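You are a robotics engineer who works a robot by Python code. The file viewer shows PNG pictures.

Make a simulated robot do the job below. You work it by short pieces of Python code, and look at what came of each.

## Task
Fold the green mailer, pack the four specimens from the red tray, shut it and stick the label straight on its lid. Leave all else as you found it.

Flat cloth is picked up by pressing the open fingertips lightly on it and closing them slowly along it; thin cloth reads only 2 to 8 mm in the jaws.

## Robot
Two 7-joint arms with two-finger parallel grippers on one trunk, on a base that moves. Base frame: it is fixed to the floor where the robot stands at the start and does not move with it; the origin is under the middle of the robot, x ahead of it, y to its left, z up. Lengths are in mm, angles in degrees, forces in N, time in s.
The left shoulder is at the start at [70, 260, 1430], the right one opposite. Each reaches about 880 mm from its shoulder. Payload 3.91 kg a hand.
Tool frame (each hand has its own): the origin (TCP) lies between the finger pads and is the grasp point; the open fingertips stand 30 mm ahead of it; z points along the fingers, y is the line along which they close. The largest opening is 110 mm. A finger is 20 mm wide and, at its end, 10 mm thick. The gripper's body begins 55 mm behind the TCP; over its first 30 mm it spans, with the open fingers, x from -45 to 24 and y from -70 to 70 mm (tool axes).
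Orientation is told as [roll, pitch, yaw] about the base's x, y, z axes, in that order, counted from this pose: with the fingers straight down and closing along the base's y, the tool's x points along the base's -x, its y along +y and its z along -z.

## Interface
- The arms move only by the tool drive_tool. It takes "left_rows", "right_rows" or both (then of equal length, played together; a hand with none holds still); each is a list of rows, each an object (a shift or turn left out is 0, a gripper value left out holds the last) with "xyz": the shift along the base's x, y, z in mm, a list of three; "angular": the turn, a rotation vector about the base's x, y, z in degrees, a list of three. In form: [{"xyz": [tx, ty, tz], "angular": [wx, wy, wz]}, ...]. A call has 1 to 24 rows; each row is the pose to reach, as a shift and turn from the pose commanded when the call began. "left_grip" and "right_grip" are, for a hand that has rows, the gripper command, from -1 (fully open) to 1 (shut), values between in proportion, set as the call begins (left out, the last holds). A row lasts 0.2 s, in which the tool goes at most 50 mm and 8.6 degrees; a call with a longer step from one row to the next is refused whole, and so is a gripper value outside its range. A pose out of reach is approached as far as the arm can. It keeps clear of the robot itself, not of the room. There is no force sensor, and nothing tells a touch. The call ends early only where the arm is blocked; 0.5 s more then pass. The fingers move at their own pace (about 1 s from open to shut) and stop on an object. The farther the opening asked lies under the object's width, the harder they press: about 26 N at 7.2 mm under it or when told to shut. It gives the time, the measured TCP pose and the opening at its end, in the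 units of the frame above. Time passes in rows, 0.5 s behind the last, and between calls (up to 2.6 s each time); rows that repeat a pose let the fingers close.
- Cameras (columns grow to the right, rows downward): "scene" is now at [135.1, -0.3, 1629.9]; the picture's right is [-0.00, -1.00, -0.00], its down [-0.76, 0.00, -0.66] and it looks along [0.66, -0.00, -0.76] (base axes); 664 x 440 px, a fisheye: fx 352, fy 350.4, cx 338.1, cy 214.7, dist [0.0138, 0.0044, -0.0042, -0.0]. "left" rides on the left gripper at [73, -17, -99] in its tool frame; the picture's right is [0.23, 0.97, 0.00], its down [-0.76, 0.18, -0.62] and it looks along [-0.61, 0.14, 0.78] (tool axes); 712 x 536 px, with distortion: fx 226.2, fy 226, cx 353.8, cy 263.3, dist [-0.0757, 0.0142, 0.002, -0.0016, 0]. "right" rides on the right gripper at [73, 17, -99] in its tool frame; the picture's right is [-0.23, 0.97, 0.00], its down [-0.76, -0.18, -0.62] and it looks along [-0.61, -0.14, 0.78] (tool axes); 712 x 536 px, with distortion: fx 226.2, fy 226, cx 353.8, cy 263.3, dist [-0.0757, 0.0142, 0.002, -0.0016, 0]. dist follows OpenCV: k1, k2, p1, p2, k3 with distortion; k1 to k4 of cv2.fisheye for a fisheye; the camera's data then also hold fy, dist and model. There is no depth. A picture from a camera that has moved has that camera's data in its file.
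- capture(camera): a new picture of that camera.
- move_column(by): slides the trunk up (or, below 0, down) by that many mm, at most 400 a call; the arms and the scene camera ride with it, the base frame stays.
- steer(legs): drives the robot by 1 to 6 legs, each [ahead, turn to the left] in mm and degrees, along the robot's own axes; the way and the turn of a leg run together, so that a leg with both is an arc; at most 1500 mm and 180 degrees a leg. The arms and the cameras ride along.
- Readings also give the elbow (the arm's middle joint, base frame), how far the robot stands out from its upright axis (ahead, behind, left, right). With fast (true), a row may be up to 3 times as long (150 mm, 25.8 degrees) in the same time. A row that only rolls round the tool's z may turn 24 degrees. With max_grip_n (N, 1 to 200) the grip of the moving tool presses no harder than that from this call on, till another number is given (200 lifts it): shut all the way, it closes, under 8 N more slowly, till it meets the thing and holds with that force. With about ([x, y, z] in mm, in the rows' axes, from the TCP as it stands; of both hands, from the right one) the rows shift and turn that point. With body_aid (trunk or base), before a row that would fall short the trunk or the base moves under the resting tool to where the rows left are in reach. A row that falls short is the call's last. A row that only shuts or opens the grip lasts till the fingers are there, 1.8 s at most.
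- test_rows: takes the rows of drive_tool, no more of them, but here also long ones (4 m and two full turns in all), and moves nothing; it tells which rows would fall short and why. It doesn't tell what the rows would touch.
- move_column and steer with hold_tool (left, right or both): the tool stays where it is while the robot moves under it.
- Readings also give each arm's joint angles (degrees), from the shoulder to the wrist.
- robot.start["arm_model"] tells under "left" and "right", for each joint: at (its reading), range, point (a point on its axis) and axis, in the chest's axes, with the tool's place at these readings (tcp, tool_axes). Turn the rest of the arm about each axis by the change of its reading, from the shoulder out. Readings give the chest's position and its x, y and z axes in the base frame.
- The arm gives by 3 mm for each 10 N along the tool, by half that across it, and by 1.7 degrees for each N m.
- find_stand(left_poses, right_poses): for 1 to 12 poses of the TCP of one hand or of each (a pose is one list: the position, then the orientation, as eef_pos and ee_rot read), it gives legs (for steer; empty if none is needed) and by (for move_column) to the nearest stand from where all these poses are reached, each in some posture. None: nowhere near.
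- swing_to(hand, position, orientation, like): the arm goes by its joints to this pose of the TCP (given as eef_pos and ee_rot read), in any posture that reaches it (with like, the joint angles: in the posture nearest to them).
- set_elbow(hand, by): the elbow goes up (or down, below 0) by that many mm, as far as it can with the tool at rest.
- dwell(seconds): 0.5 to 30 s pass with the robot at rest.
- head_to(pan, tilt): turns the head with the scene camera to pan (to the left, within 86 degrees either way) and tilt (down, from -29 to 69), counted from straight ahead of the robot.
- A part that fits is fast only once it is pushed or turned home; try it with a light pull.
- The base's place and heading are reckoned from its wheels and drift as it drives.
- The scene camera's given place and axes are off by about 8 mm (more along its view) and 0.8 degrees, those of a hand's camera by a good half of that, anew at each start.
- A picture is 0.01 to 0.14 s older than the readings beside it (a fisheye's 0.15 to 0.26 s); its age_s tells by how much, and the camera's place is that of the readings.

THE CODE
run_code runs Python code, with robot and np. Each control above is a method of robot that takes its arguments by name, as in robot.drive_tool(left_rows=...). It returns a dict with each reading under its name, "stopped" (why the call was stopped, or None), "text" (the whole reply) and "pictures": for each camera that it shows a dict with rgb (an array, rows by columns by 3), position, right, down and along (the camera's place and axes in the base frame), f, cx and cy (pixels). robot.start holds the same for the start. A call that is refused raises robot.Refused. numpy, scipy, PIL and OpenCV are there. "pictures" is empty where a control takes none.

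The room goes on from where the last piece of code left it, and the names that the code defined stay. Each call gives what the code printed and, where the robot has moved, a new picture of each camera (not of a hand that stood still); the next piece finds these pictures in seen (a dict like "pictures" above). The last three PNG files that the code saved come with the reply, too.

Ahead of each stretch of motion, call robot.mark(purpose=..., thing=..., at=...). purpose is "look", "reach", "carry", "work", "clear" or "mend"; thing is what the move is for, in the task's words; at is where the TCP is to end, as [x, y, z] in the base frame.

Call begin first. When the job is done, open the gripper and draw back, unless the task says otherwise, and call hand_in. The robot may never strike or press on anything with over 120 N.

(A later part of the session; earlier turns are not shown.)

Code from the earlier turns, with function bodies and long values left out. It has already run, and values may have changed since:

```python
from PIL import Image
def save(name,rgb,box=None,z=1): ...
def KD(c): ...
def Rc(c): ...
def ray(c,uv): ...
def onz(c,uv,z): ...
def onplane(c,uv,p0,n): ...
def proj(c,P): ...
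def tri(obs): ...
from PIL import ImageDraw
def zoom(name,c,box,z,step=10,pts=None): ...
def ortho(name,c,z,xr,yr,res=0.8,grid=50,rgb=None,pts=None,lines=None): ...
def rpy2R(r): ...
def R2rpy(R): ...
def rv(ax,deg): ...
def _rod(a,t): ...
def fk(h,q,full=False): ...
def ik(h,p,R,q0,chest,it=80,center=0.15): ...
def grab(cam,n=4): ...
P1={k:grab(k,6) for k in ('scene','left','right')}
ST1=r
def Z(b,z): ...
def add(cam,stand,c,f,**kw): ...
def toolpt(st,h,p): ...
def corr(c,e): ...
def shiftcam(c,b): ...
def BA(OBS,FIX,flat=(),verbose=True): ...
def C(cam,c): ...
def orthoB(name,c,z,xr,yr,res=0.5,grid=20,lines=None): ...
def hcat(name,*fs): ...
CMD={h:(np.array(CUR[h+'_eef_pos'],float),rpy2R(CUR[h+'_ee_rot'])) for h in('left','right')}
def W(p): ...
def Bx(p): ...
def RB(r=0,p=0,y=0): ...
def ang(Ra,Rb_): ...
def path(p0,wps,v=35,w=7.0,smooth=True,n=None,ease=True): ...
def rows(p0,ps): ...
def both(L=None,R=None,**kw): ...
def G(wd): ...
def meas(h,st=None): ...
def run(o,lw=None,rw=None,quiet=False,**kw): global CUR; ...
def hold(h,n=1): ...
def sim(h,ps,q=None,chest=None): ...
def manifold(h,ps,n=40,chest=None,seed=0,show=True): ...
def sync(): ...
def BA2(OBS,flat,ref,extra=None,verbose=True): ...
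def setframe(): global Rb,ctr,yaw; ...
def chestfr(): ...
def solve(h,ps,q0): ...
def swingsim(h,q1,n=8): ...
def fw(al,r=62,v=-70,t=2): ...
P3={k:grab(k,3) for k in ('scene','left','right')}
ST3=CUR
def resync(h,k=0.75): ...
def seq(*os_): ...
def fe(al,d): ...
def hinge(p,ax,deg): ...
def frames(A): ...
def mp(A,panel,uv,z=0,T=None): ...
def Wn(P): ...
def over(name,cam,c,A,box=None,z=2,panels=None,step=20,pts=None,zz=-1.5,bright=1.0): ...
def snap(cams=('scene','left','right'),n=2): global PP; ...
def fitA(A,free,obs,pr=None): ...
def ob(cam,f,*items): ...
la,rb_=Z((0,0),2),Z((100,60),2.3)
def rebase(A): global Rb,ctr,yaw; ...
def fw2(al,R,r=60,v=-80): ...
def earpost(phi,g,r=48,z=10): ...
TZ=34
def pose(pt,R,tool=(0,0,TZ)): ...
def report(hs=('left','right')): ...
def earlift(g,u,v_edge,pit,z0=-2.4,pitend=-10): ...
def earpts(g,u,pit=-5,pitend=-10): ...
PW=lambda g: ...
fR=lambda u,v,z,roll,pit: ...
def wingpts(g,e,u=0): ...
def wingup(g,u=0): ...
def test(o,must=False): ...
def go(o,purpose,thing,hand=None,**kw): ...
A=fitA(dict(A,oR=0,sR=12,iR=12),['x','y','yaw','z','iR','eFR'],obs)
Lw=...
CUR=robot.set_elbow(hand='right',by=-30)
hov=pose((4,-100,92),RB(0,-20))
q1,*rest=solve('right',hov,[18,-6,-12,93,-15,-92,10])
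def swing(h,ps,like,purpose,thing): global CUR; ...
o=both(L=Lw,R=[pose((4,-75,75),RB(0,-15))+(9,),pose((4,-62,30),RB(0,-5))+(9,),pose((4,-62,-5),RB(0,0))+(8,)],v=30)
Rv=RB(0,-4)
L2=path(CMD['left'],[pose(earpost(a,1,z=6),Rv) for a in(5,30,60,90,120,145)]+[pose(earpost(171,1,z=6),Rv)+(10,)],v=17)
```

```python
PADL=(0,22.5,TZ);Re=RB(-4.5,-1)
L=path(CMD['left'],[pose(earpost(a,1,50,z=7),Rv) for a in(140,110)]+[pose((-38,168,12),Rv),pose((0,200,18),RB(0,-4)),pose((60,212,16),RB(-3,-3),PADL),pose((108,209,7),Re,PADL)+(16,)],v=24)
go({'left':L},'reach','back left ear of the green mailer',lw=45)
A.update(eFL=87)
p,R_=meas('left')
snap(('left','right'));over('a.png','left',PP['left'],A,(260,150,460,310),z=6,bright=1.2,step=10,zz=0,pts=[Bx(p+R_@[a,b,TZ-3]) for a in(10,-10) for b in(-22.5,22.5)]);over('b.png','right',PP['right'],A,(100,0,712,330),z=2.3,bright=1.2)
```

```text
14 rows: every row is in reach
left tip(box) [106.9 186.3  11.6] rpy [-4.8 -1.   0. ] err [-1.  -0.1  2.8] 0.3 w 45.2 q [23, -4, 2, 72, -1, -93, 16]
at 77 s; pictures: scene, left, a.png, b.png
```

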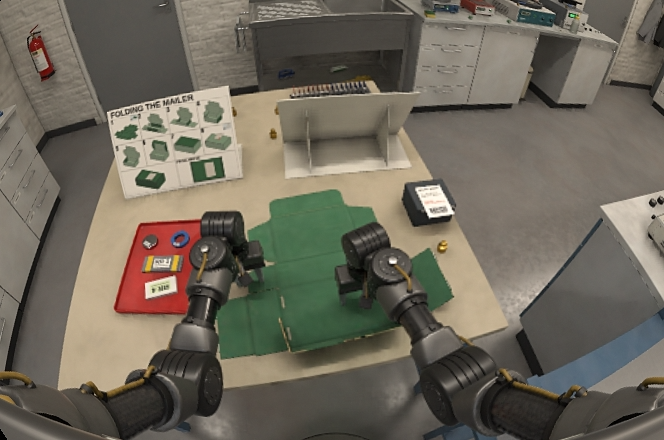

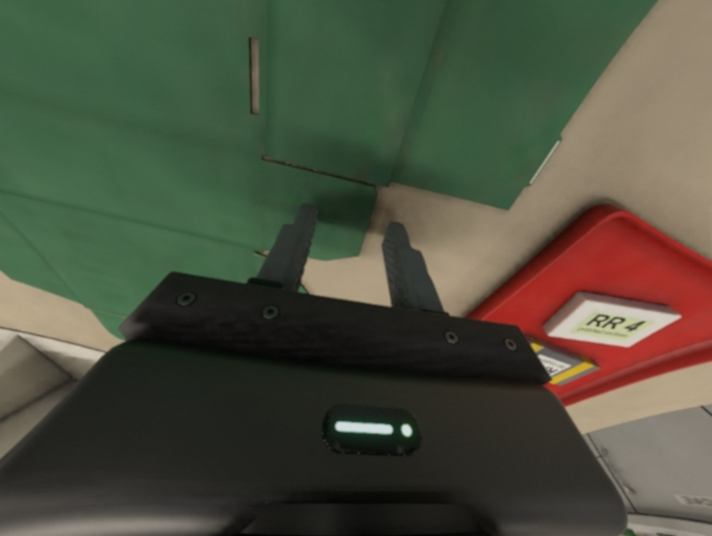

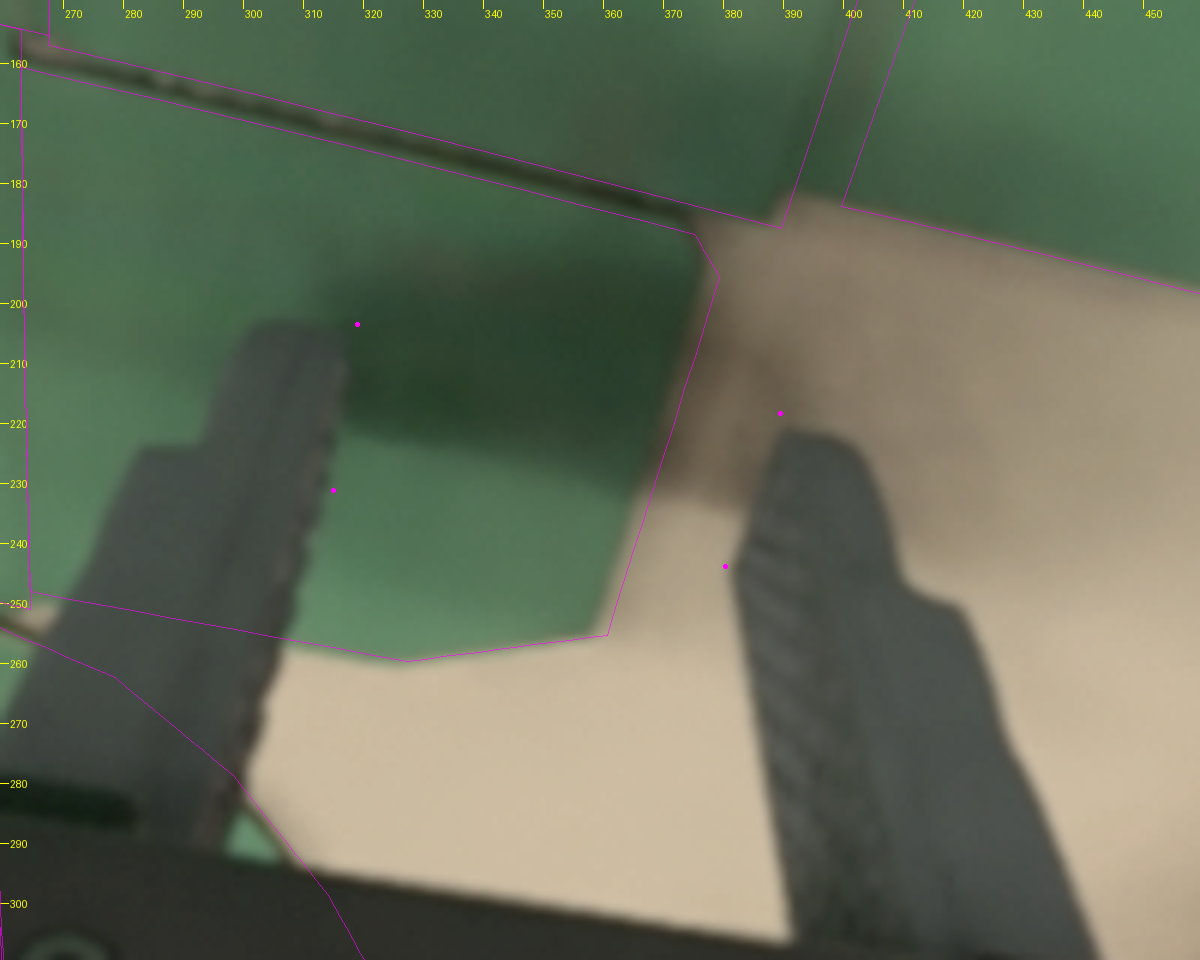

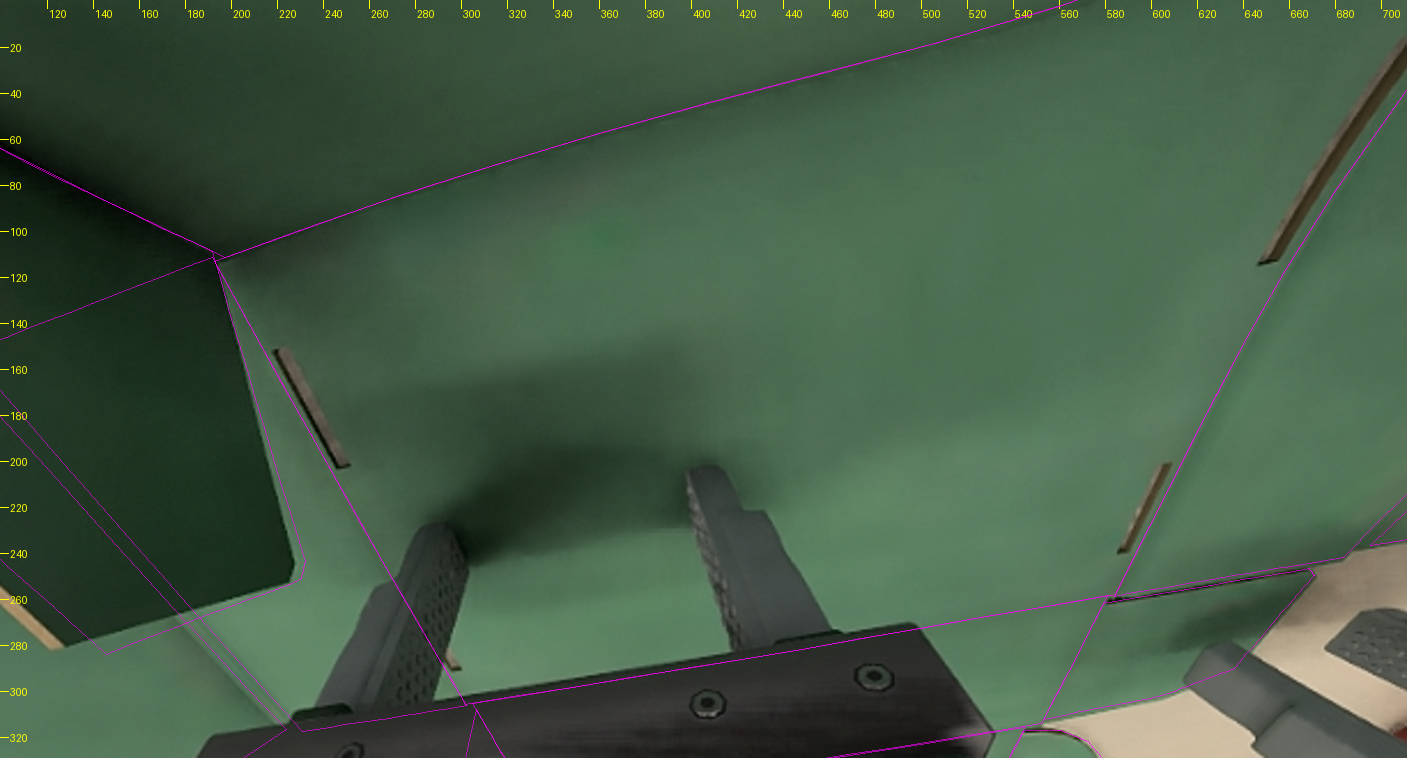

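```python
resync('left',0.7)
u=108;fL=lambda v,z,roll,pit=-1:pose((u,v,z),RB(-roll,pit),PADL)
e=193.2
L=path(CMD['left'],[fL(205,-3.6,4.5)],v=6,ease=False)
L+=path(L[-1],[fL(e,-3.6,4.5)],v=4,ease=False);L+=[L[-1]]
L+=path(L[-1],[fL(e-.2,0,4.5)+(3.5,),fL(e-1,10,4.5)+(6,),fL(e-4.5,23,5)+(8,),fL(e-12,36,5)+(9,),fL(e-23,46,5)+(11,)],v=12,ease=False)
go({'left':L},'work','back left ear of the green mailer')
A.update(eBL=45)
snap(('left',));over('a.png','left',PP['left'],A,(200,100,500,320),z=4,bright=1.2,step=10,zz=0)
```

```text
15 rows: every row is in reach
left tip(box) [108.2 147.3  45.4] rpy [-5.  -1.2  0. ] err [ 0.1 -0.5 -2.5] 0.2 w 45.2 q [26, -6, -3, 74, 0, -98, 19]
at 80 s; pictures: scene, left, a.png
```

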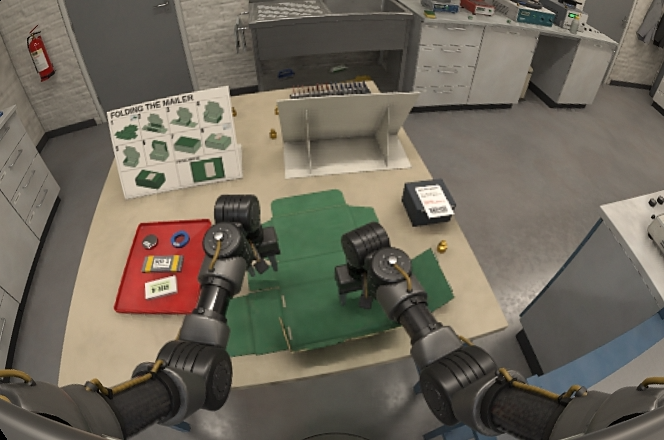

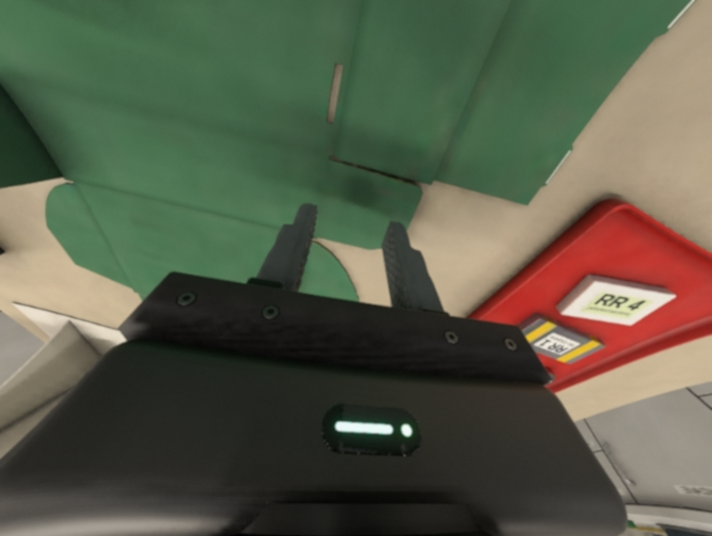

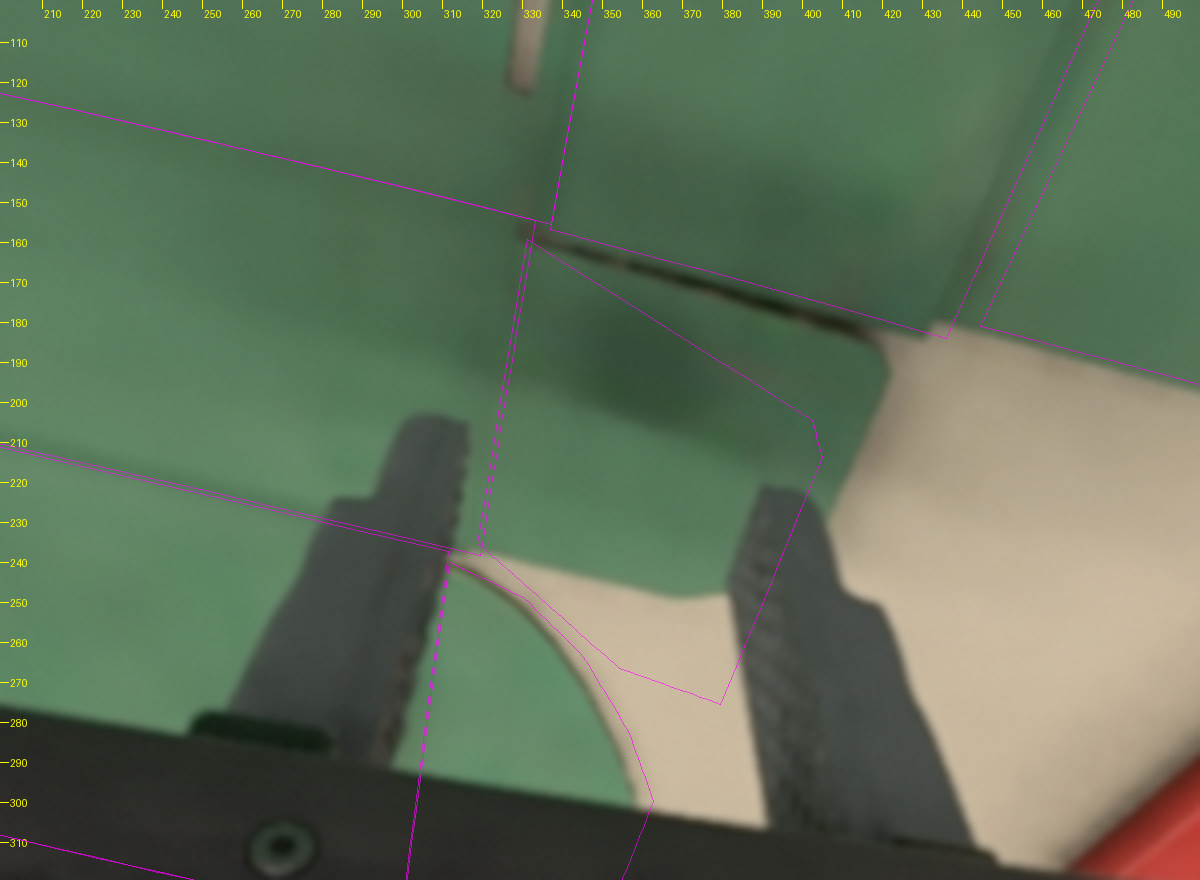

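```python
la4=Z((200,100),4)
obs=ob('left',la4,('base',(60,119.6),0,(521,93)),('oL',(82,204.7),0,(926,338)),('base',(83.2,123.6),0,(517,232)),('eBL',(89,200),0,(891,372)),('eBL',(152,175),0,(680,600)))
obs+=[('left',PP['left'],'base',(26,119.6),0,(338,64)),('left',PP['left'],'iL',(75.3,285.7),0,(528,204)),('left',PP['left'],'lid',(160,-117),0,(70,181))]
A=fitA(dict(A,eBL=1),['x','y','yaw','z','eBL'],obs);rebase(A);A['z']=0
L=path(CMD['left'],[fL(200,28,4.5,-2),fL(207,8,4.5,-3)+(14,),fL(206,-3.2,4.5,-3)+(7,)],v=25)
Rr_=path(CMD['right'],[(CMD['right'][0]-[0,0,3.5],CMD['right'][1])],v=2,ease=False)
e=194
L+=path(L[-1],[fL(e,-3.2,4.5,-3)],v=4,ease=False)
L+=path(L[-1],[fL(e-1,0,4.5,-3)+(3.5,),fL(e-3,10,4.5,-3)+(6,),fL(e-7,23,4.5,-3)+(8,),fL(e-14,36,4.5,-3)+(9,),fL(e-23,46,4.5,-3)+(11,)],v=12,ease=False)
go(seq({'left':L,'right':Rr_}),'mend','back left ear of the green mailer',hand='left')
A.update(eBL=42)
snap(('left',));over('a.png','left',PP['left'],A,(200,100,500,320),z=4,bright=1.2,step=10,zz=0)
```

```text
{'x': -0.1, 'y': -3.1, 'yaw': -0.3, 'z': -0.0, 'eBL': 4.2} res [[-0.8, -0.4], [0.2, 0.1], [0.2, -0.1], [0.5, 0.8], [0.2, -1.3], [0.3, -0.9], [-1.9, 0.8], [0.1, 1.1]]
frame [ 921.8 -149.7  858.7] 4.25
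17 rows: every row is in reach
right tip(box) [  5.2 -58.7   0.1] rpy [ 0.1 -0.2 -0.1] err [0.7 0.2 8.6] 0.4 w 69.8 q [25, -10, -21, 65, -6, -92, 15]
left tip(box) [105.  147.4  48.1] rpy [-4.3 -3.1  0.1] err [-3.  -1.2  0.4] 0.3 w 45.9 q [25, -6, -5, 76, 1, -97, 20]
at 84 s; pictures: scene, a.png
```

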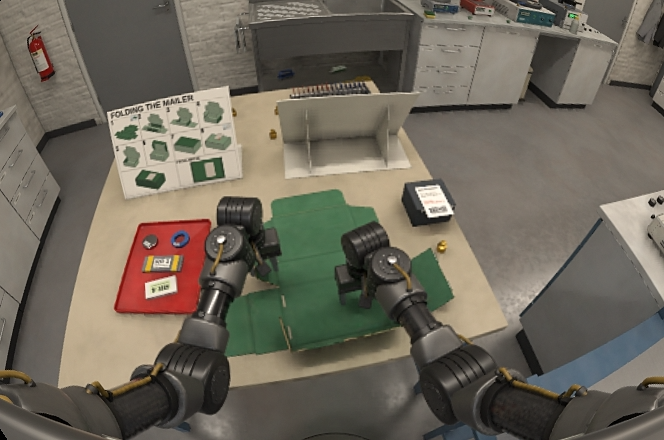

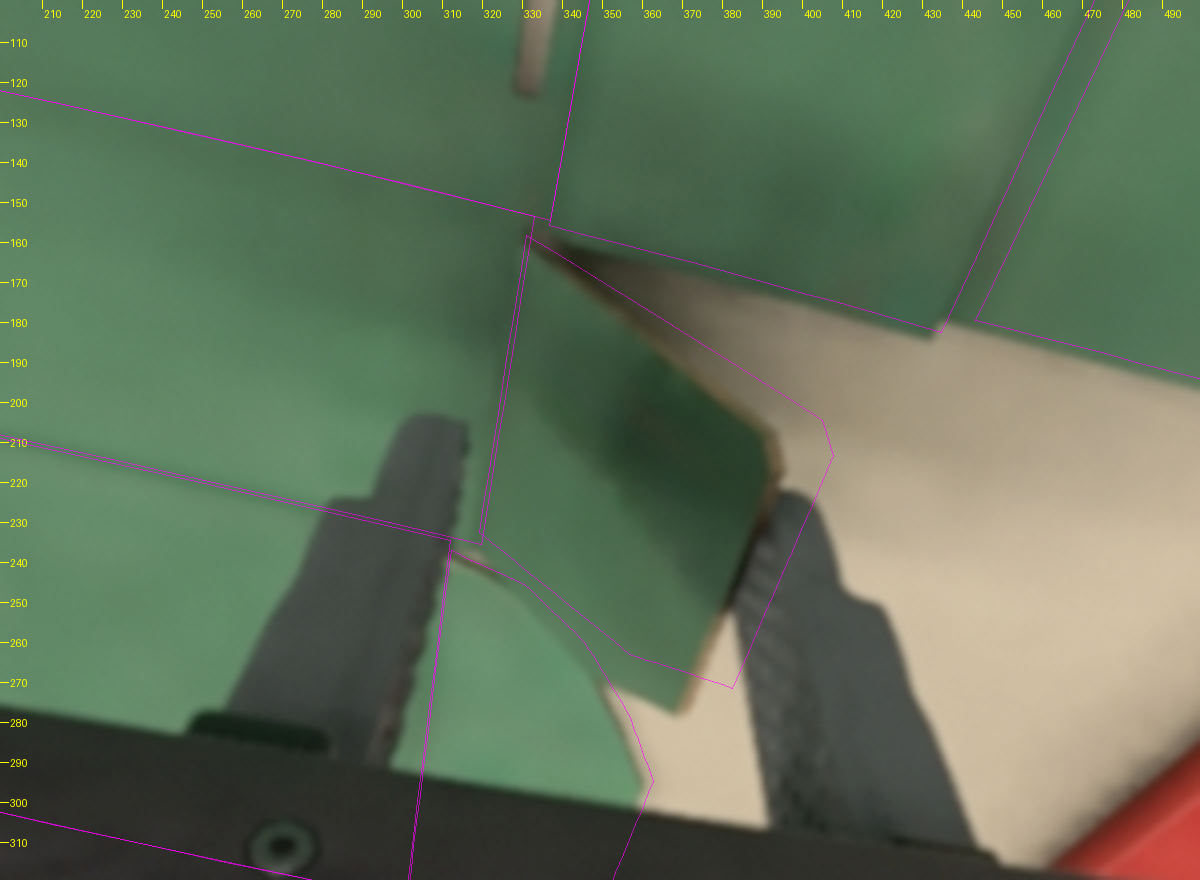

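```python
def Fc(ph,r,dz=0):
    a=np.radians(ph);return (123+r*np.cos(a)+1.5*np.sin(a),-1.5+r*np.sin(a)-1.5*np.cos(a)+dz)
L=path(CMD['left'],[fL(150,52,4.5,-4),fL(*Fc(90,52),4,-5),fL(*Fc(120,49),3,-6),fL(*Fc(148,46,2.5),3,-6)+(12,),fL(*Fc(172,45,1.5),3,-6)+(9,)],v=16,ease=False)
go({'left':L},'work','back left ear of the green mailer')
A.update(eBL=170)
snap(('left',));over('a.png','left',PP['left'],A,(200,100,500,320),z=4,bright=1.2,step=10,zz=0)
```

```text
9 rows: every row is in reach
left tip(box) [106.   58.    7.5] rpy [-2.9 -6.1  0. ] err [-2.   1.7 -1.4] 0.2 w 45.6 q [30, -10, -17, 58, 5, -83, 28]
at 86 s; pictures: scene, left, a.png
```

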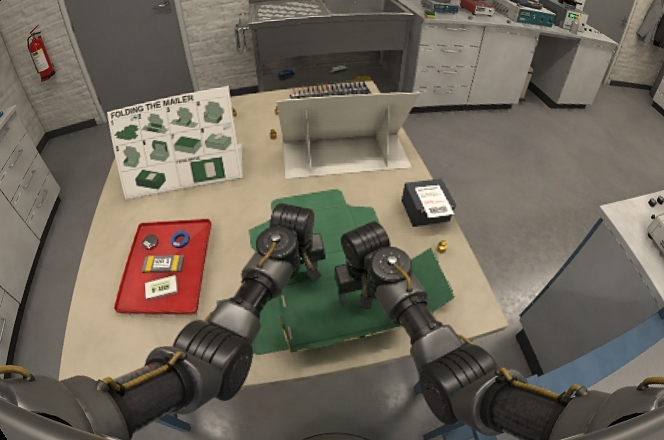

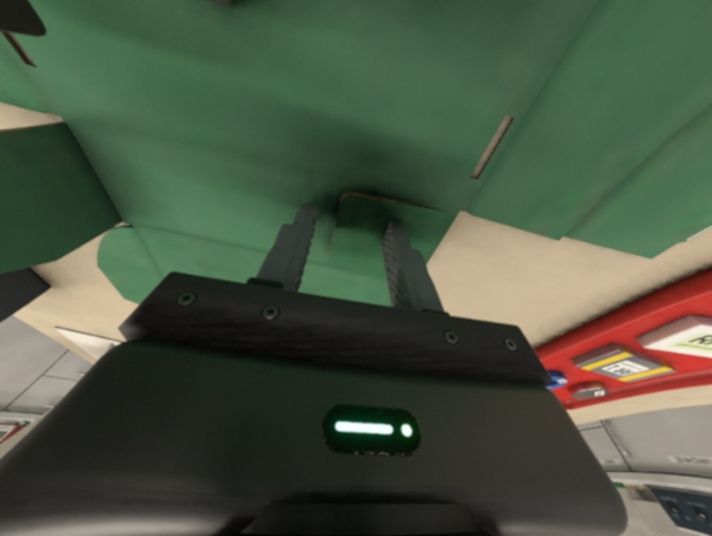

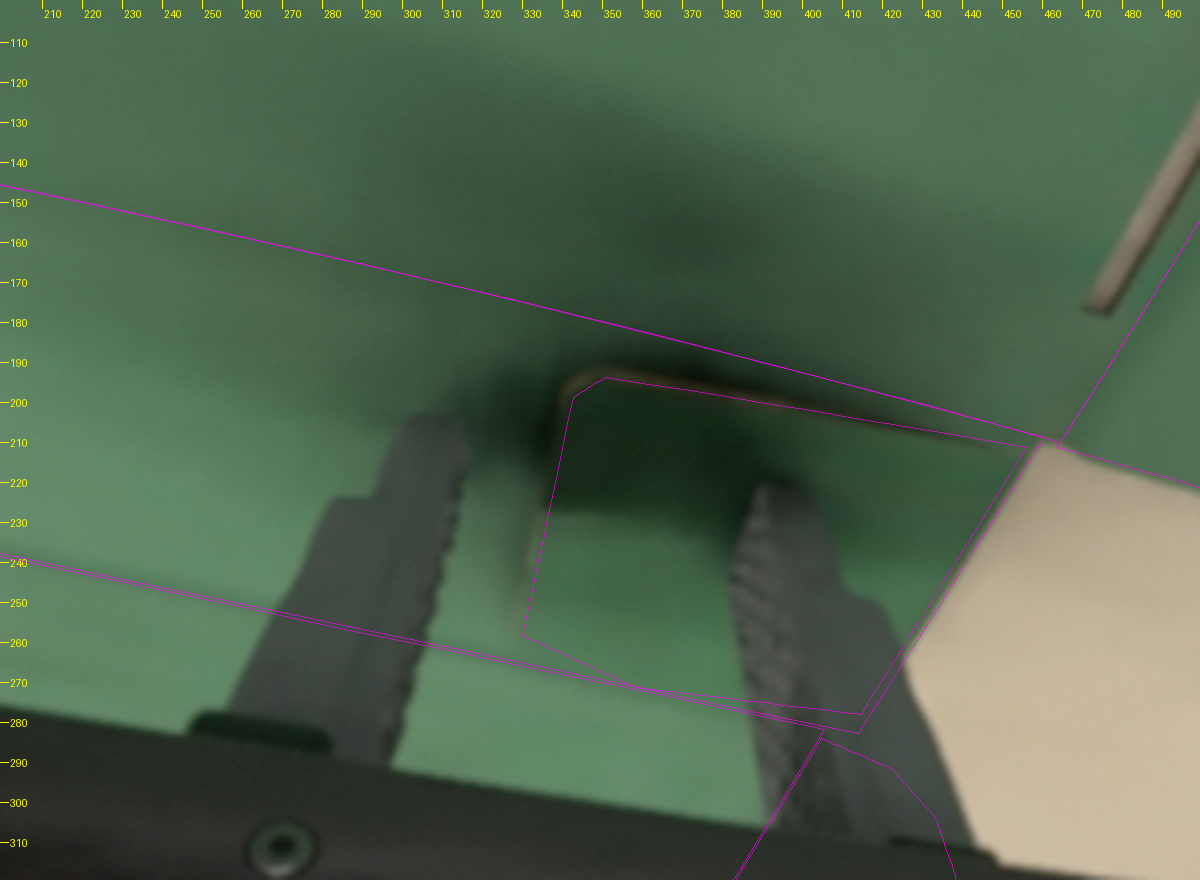

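```python
Rp=RB(0,-9);PIV=(0,0,TZ-16)
def bw(beta,h=48,Lr=60,v=122.5):
    a=np.radians(beta);return (81+h*np.cos(a)-(Lr+1.5)*np.sin(a),v,-1.5+h*np.sin(a)+(Lr+1.5)*np.cos(a))
L=path(CMD['left'],[fL(*Fc(145,46,2.5),3,-6),pose((116,92,42),RB(0,-7)),pose(bw(0),Rp,PIV)],v=17)
go({'left':L},'reach','back left ear of the green mailer')
A.update(eBL=90)
snap(('left','right'));over('a.png','left',PP['left'],A,(200,100,500,320),z=4,bright=1.2,step=10);over('b.png','right',PP['right'],A,(400,150,712,330),z=4,bright=1.2)
L2=path(CMD['left'],[pose(bw(b),Rp,PIV) for b in(15,30,45,60,75,93)],v=11);test({'left':L2});sim('left',L2)
```

```text
7 rows: every row is in reach
left tip(box) [131.9 120.5  42.3] rpy [-0.2 -9.1  0.1] err [ 0.4 -1.9 -1.9] 0.3 w 45.5 q [29, -4, -16, 69, 5, -89, 26]
13 rows: every row is in reach
left end q [ 14.   1. -28.  90.  10. -96.  32.] min margin 17 max err 0.0
at 89 s; pictures: scene, left, a.png, b.png
```

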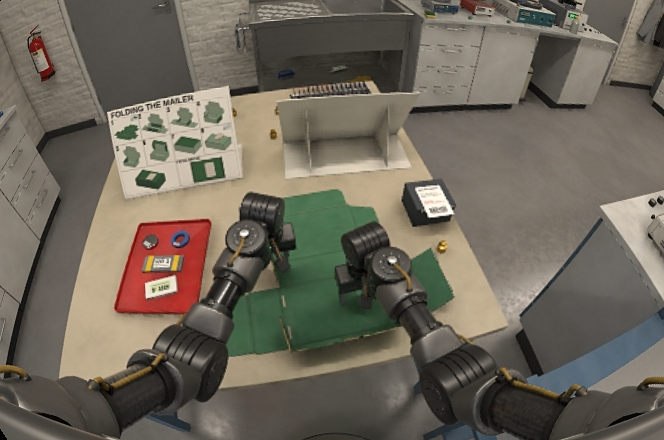

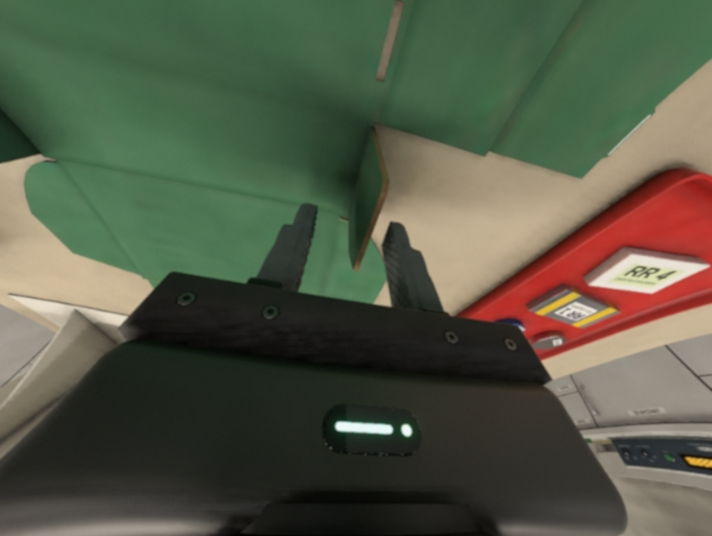

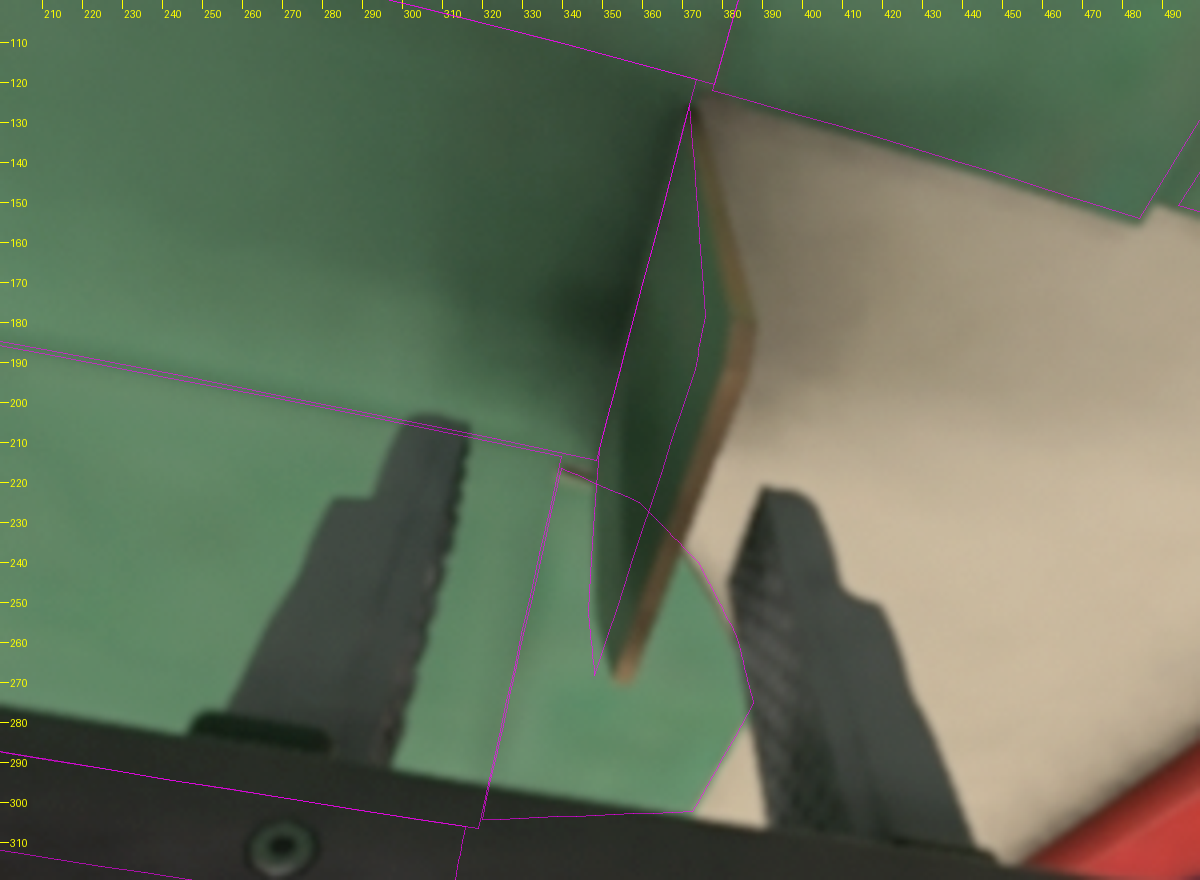

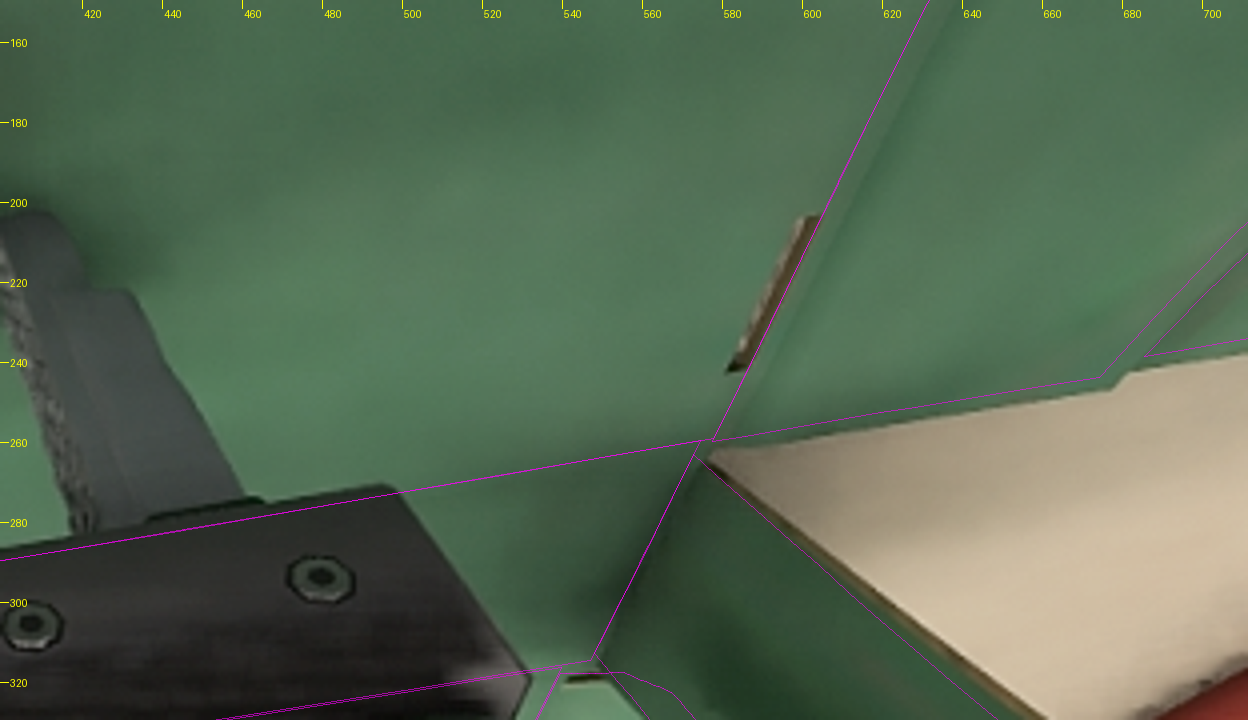

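```python
def bw(beta,h=48,Lr=60,v=125):
    a=np.radians(beta);return (82+h*np.cos(a)-(Lr+1.5)*np.sin(a),v,-1.0+h*np.sin(a)+(Lr+1.5)*np.cos(a))
p0=pose(bw(0),Rp,PIV)
L=[p0]*5+path(p0,[pose(bw(b),Rp,PIV) for b in(15,30,45,60,75,91)],v=10)
go({'left':L},'work','back wall of the green mailer',lw=0,max_grip_n=12);report(['right'])
A.update(B=88,eBL=90)
snap();over('a.png','scene',PP['scene'],A,(200,100,480,400),z=4,bright=1.2);over('b.png','right',PP['right'],A,(0,0,712,400),z=2,bright=1.3)
```

```text
19 rows: every row is in reach
left tip(box) [ 23.2 124.6  31.1] rpy [-0.2 -9.7  0.2] err [ 0.6 -0.3  0.9] 0.8 w 2.8 q [14, 1, -27, 91, 8, -96, 33]
right tip(box) [  5.5 -55.7   0.4] rpy [-0.1 -0.1  0.5] err [1.  3.2 8.9] 0.3 w 69.7 q [25, -10, -21, 65, -6, -91, 15]
at 93 s; pictures: scene, left, a.png, b.png
```

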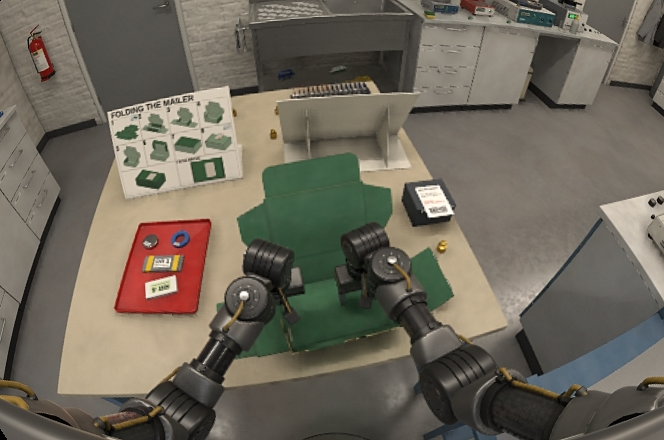

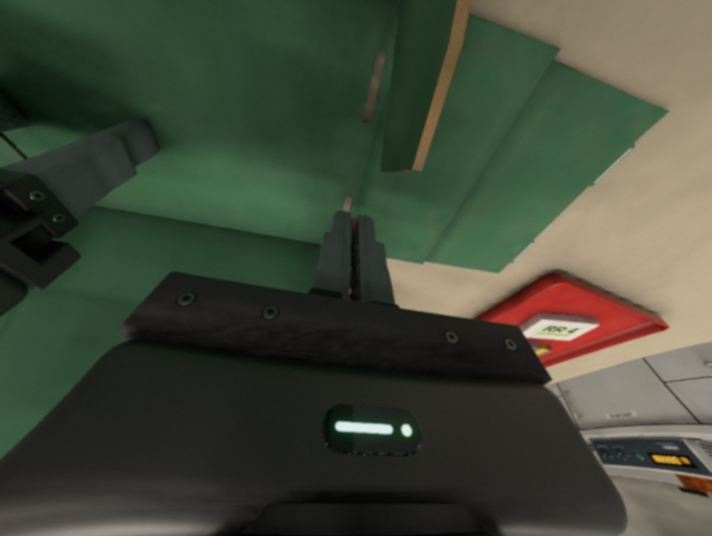

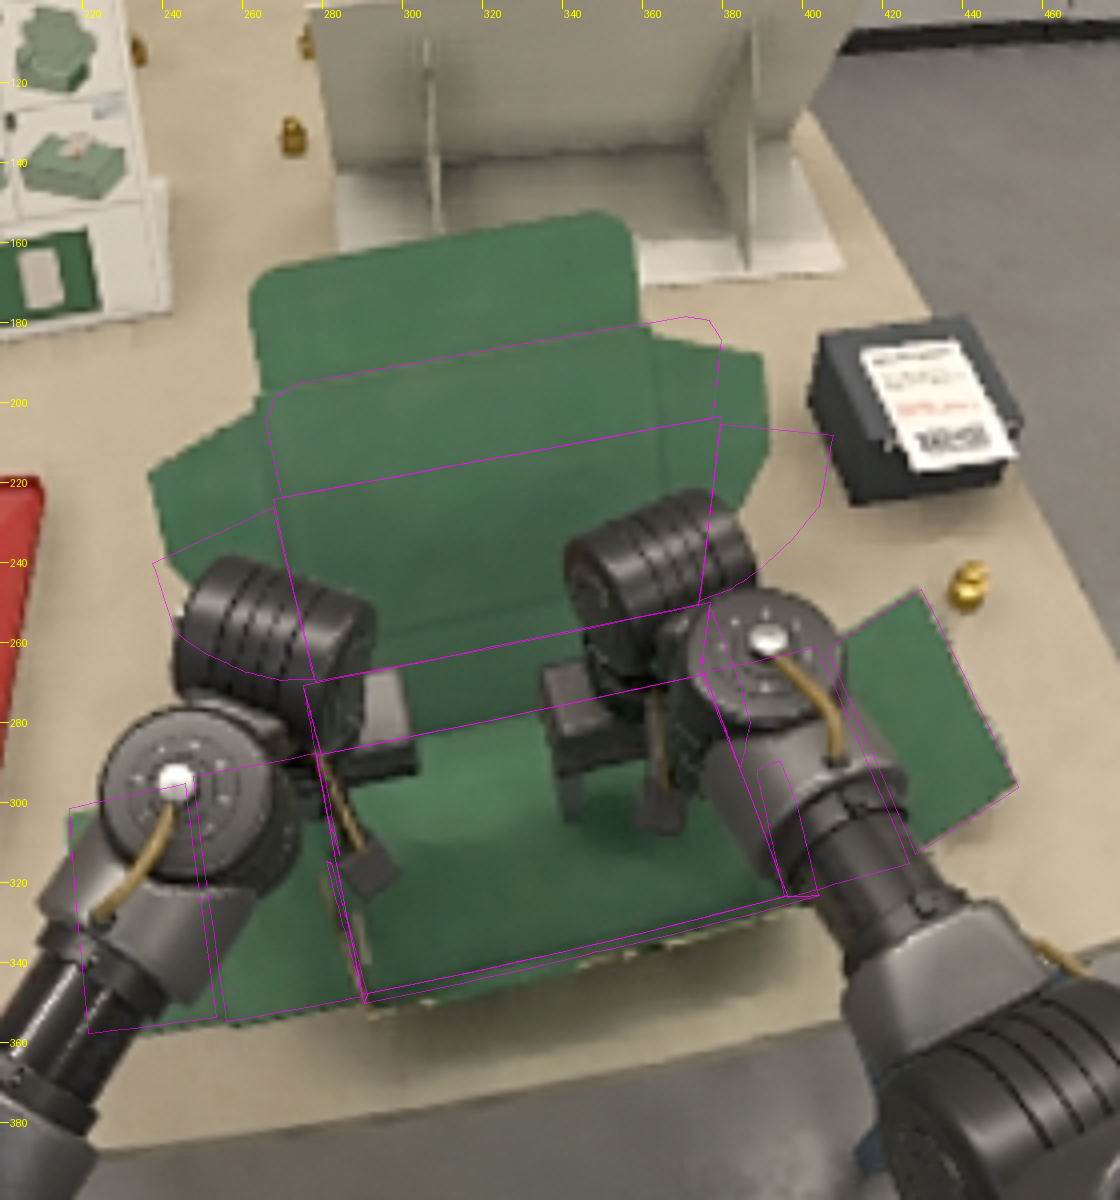

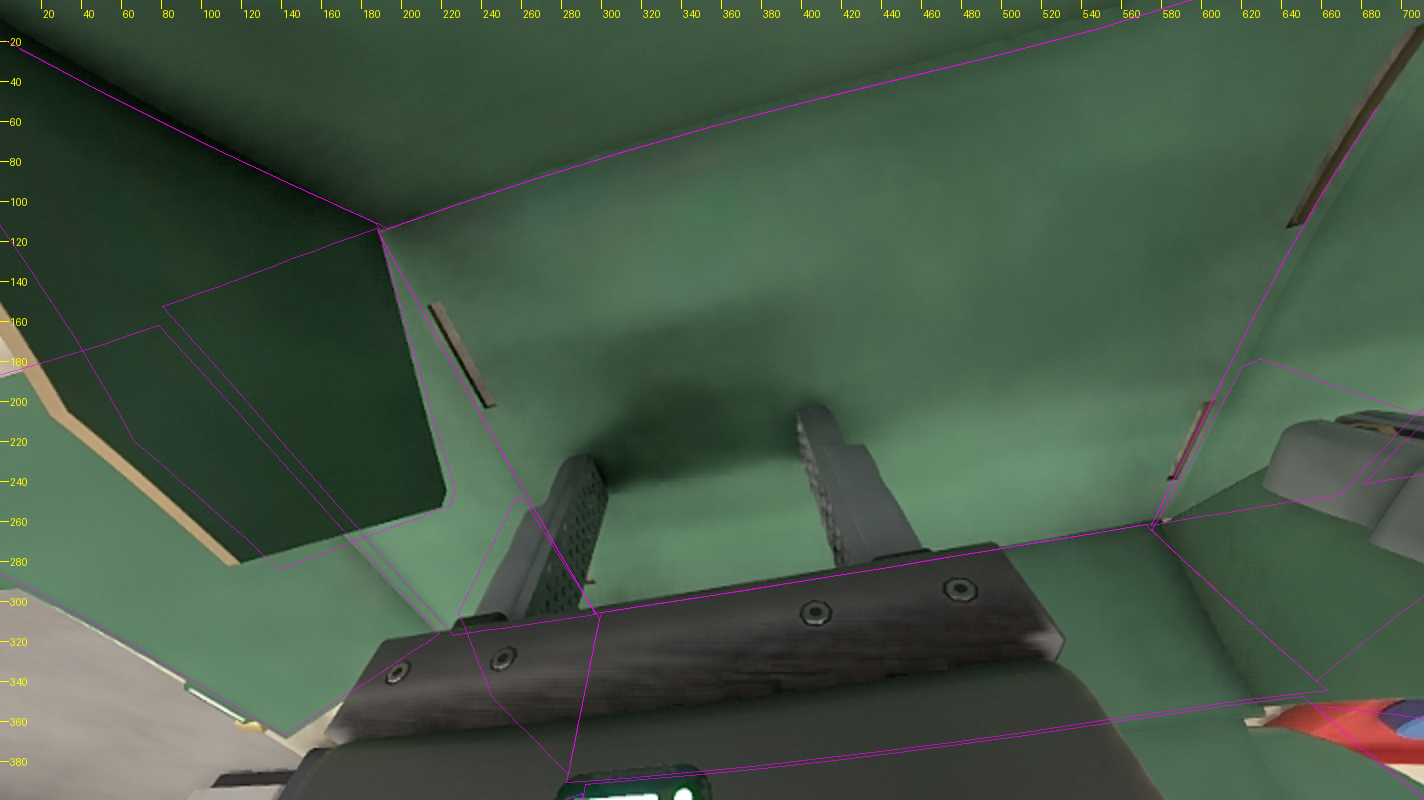

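```python
sa=Z((200,100),4)
obs=ob('scene',sa,('dR',(287,-183),0,(763,355)),('dL',(287,183),0,(149,472)),('lid',(318,-115),0,(645,327)),('lid',(318,115),0,(258,398)))
obs+=ob('right',la,('B',(158,123),0,(1253,710)),('base',(-26,119.6),0,(1294,226)),('base',(60,119.6),0,(1173,479)),('base',(-26,-119.6),0,(490,406)),('base',(-60,-119.6),0,(435,304)),('eFR',(-140,-200),0,(240,563)),('eFR',(-152,-175),0,(68,412)))
A=fitA(dict(A,B=60),['x','y','yaw','B','lid','F','eFR'],obs)
p,R_=meas('left');T=frames(A)['eBL'];Ti=np.linalg.inv(T)
for a in(10,-10):
    for zz in(TZ,TZ-40):
        q=Ti@np.r_[Bx(p+R_@[a,0,zz]),1];print(a,zz,'h',round(q[0]-81,1),'L',round(q[1]-123,1))
over('b.png','right',PP['right'],A,(500,150,712,400),z=5,bright=1.3)
over('a.png','left',PP['left'],A,(200,100,500,320),z=4,bright=1.4,step=10)
```

```text
{'x': -2.7, 'y': 0.6, 'yaw': 1.0, 'B': 60.4, 'lid': 0.1, 'F': 62.5, 'eFR': 85.4} res [[-0.1, -0.3], [-0.7, 0.2], [1.0, -0.9], [-1.1, -0.1], [0.0, -1.4], [-3.5, -0.5], [-2.6, -0.5], [1.6, 0.5], [0.2, -0.5], [-4.1, -1.6], [3.2, -0.1]]
10 34 h -4.2 L 69.9
10 -6 h 26.8 L 95.2
-10 34 h 8.5 L 54.4
-10 -6 h 39.5 L 79.7
at 93 s; pictures: b.png, a.png
```

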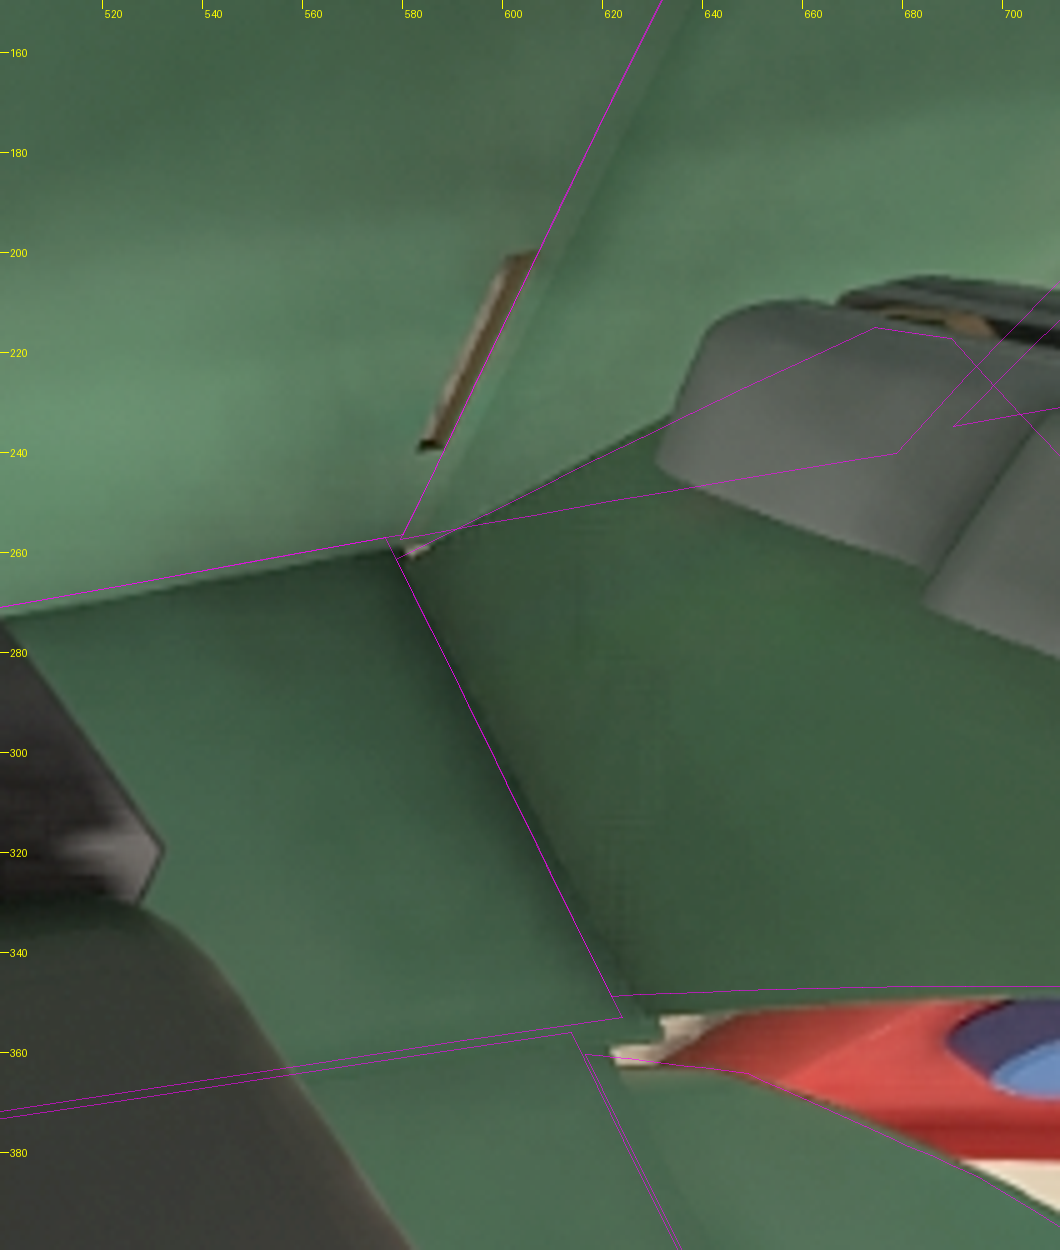

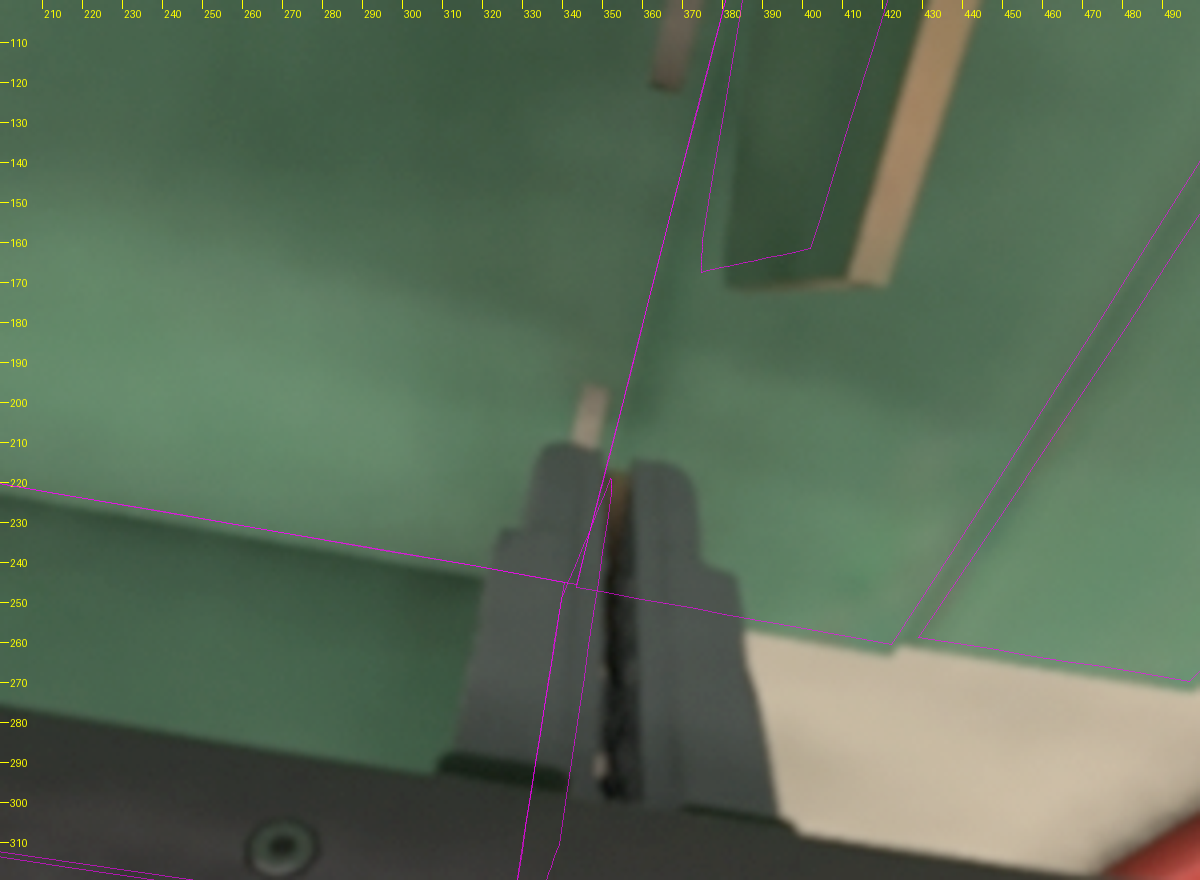

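```python
def handbox(h,xs,ys,zs,st=None):
    p,R=meas(h,st);L=[]
    for i in(0,1):
        for j in(0,1):
            L+=[[(xs[i],ys[j],zs[0]),(xs[i],ys[j],zs[1])],[(xs[i],ys[0],zs[j]),(xs[i],ys[1],zs[j])],[(xs[0],ys[i],zs[j]),(xs[1],ys[i],zs[j])]]
    return [np.array(l,float)@R.T+p for l in L]
def drawlines(name,c,box,z,lines,col=(255,0,255,170),bright=1.6,new=True):
    if new:
        c2=dict(c);c2['rgb']=(255*(np.asarray(c['rgb'])/255.)**(1/bright)).astype(np.uint8);zoom(name,c2,box,z,10)
    im=Image.open(name);d=ImageDraw.Draw(im,'RGBA')
    for a,b in lines:
        Q=np.linspace(a,b,10);Xc=(Q-c['position'])@Rc(c).T;ok=Xc[:,2]>0.40*np.linalg.norm(Xc,axis=1);q=(proj(c,Q)-np.array(box[:2])+.5)*z
        for i in range(9):
            if ok[i] and ok[i+1]:d.line([tuple(q[i]),tuple(q[i+1])],fill=col)
    im.save(name)
drawlines('a.png',C('left',PP['left']),(0,80,200,340),5,handbox('right',(-24,24),(-55,55),(-55,-85)))
drawlines('b.png',C('scene',P3['scene']),(350,355,450,440),12,handbox('right',(-45,24),(-55,55),(-55,-85),ST3))
drawlines('c.png',C('scene',P1['scene']),(470,200,570,275),12,handbox('right',(-45,24),(-55,55),(-55,-85),ST1))
```

```text
at 93 s; pictures: a.png, b.png, c.png
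```

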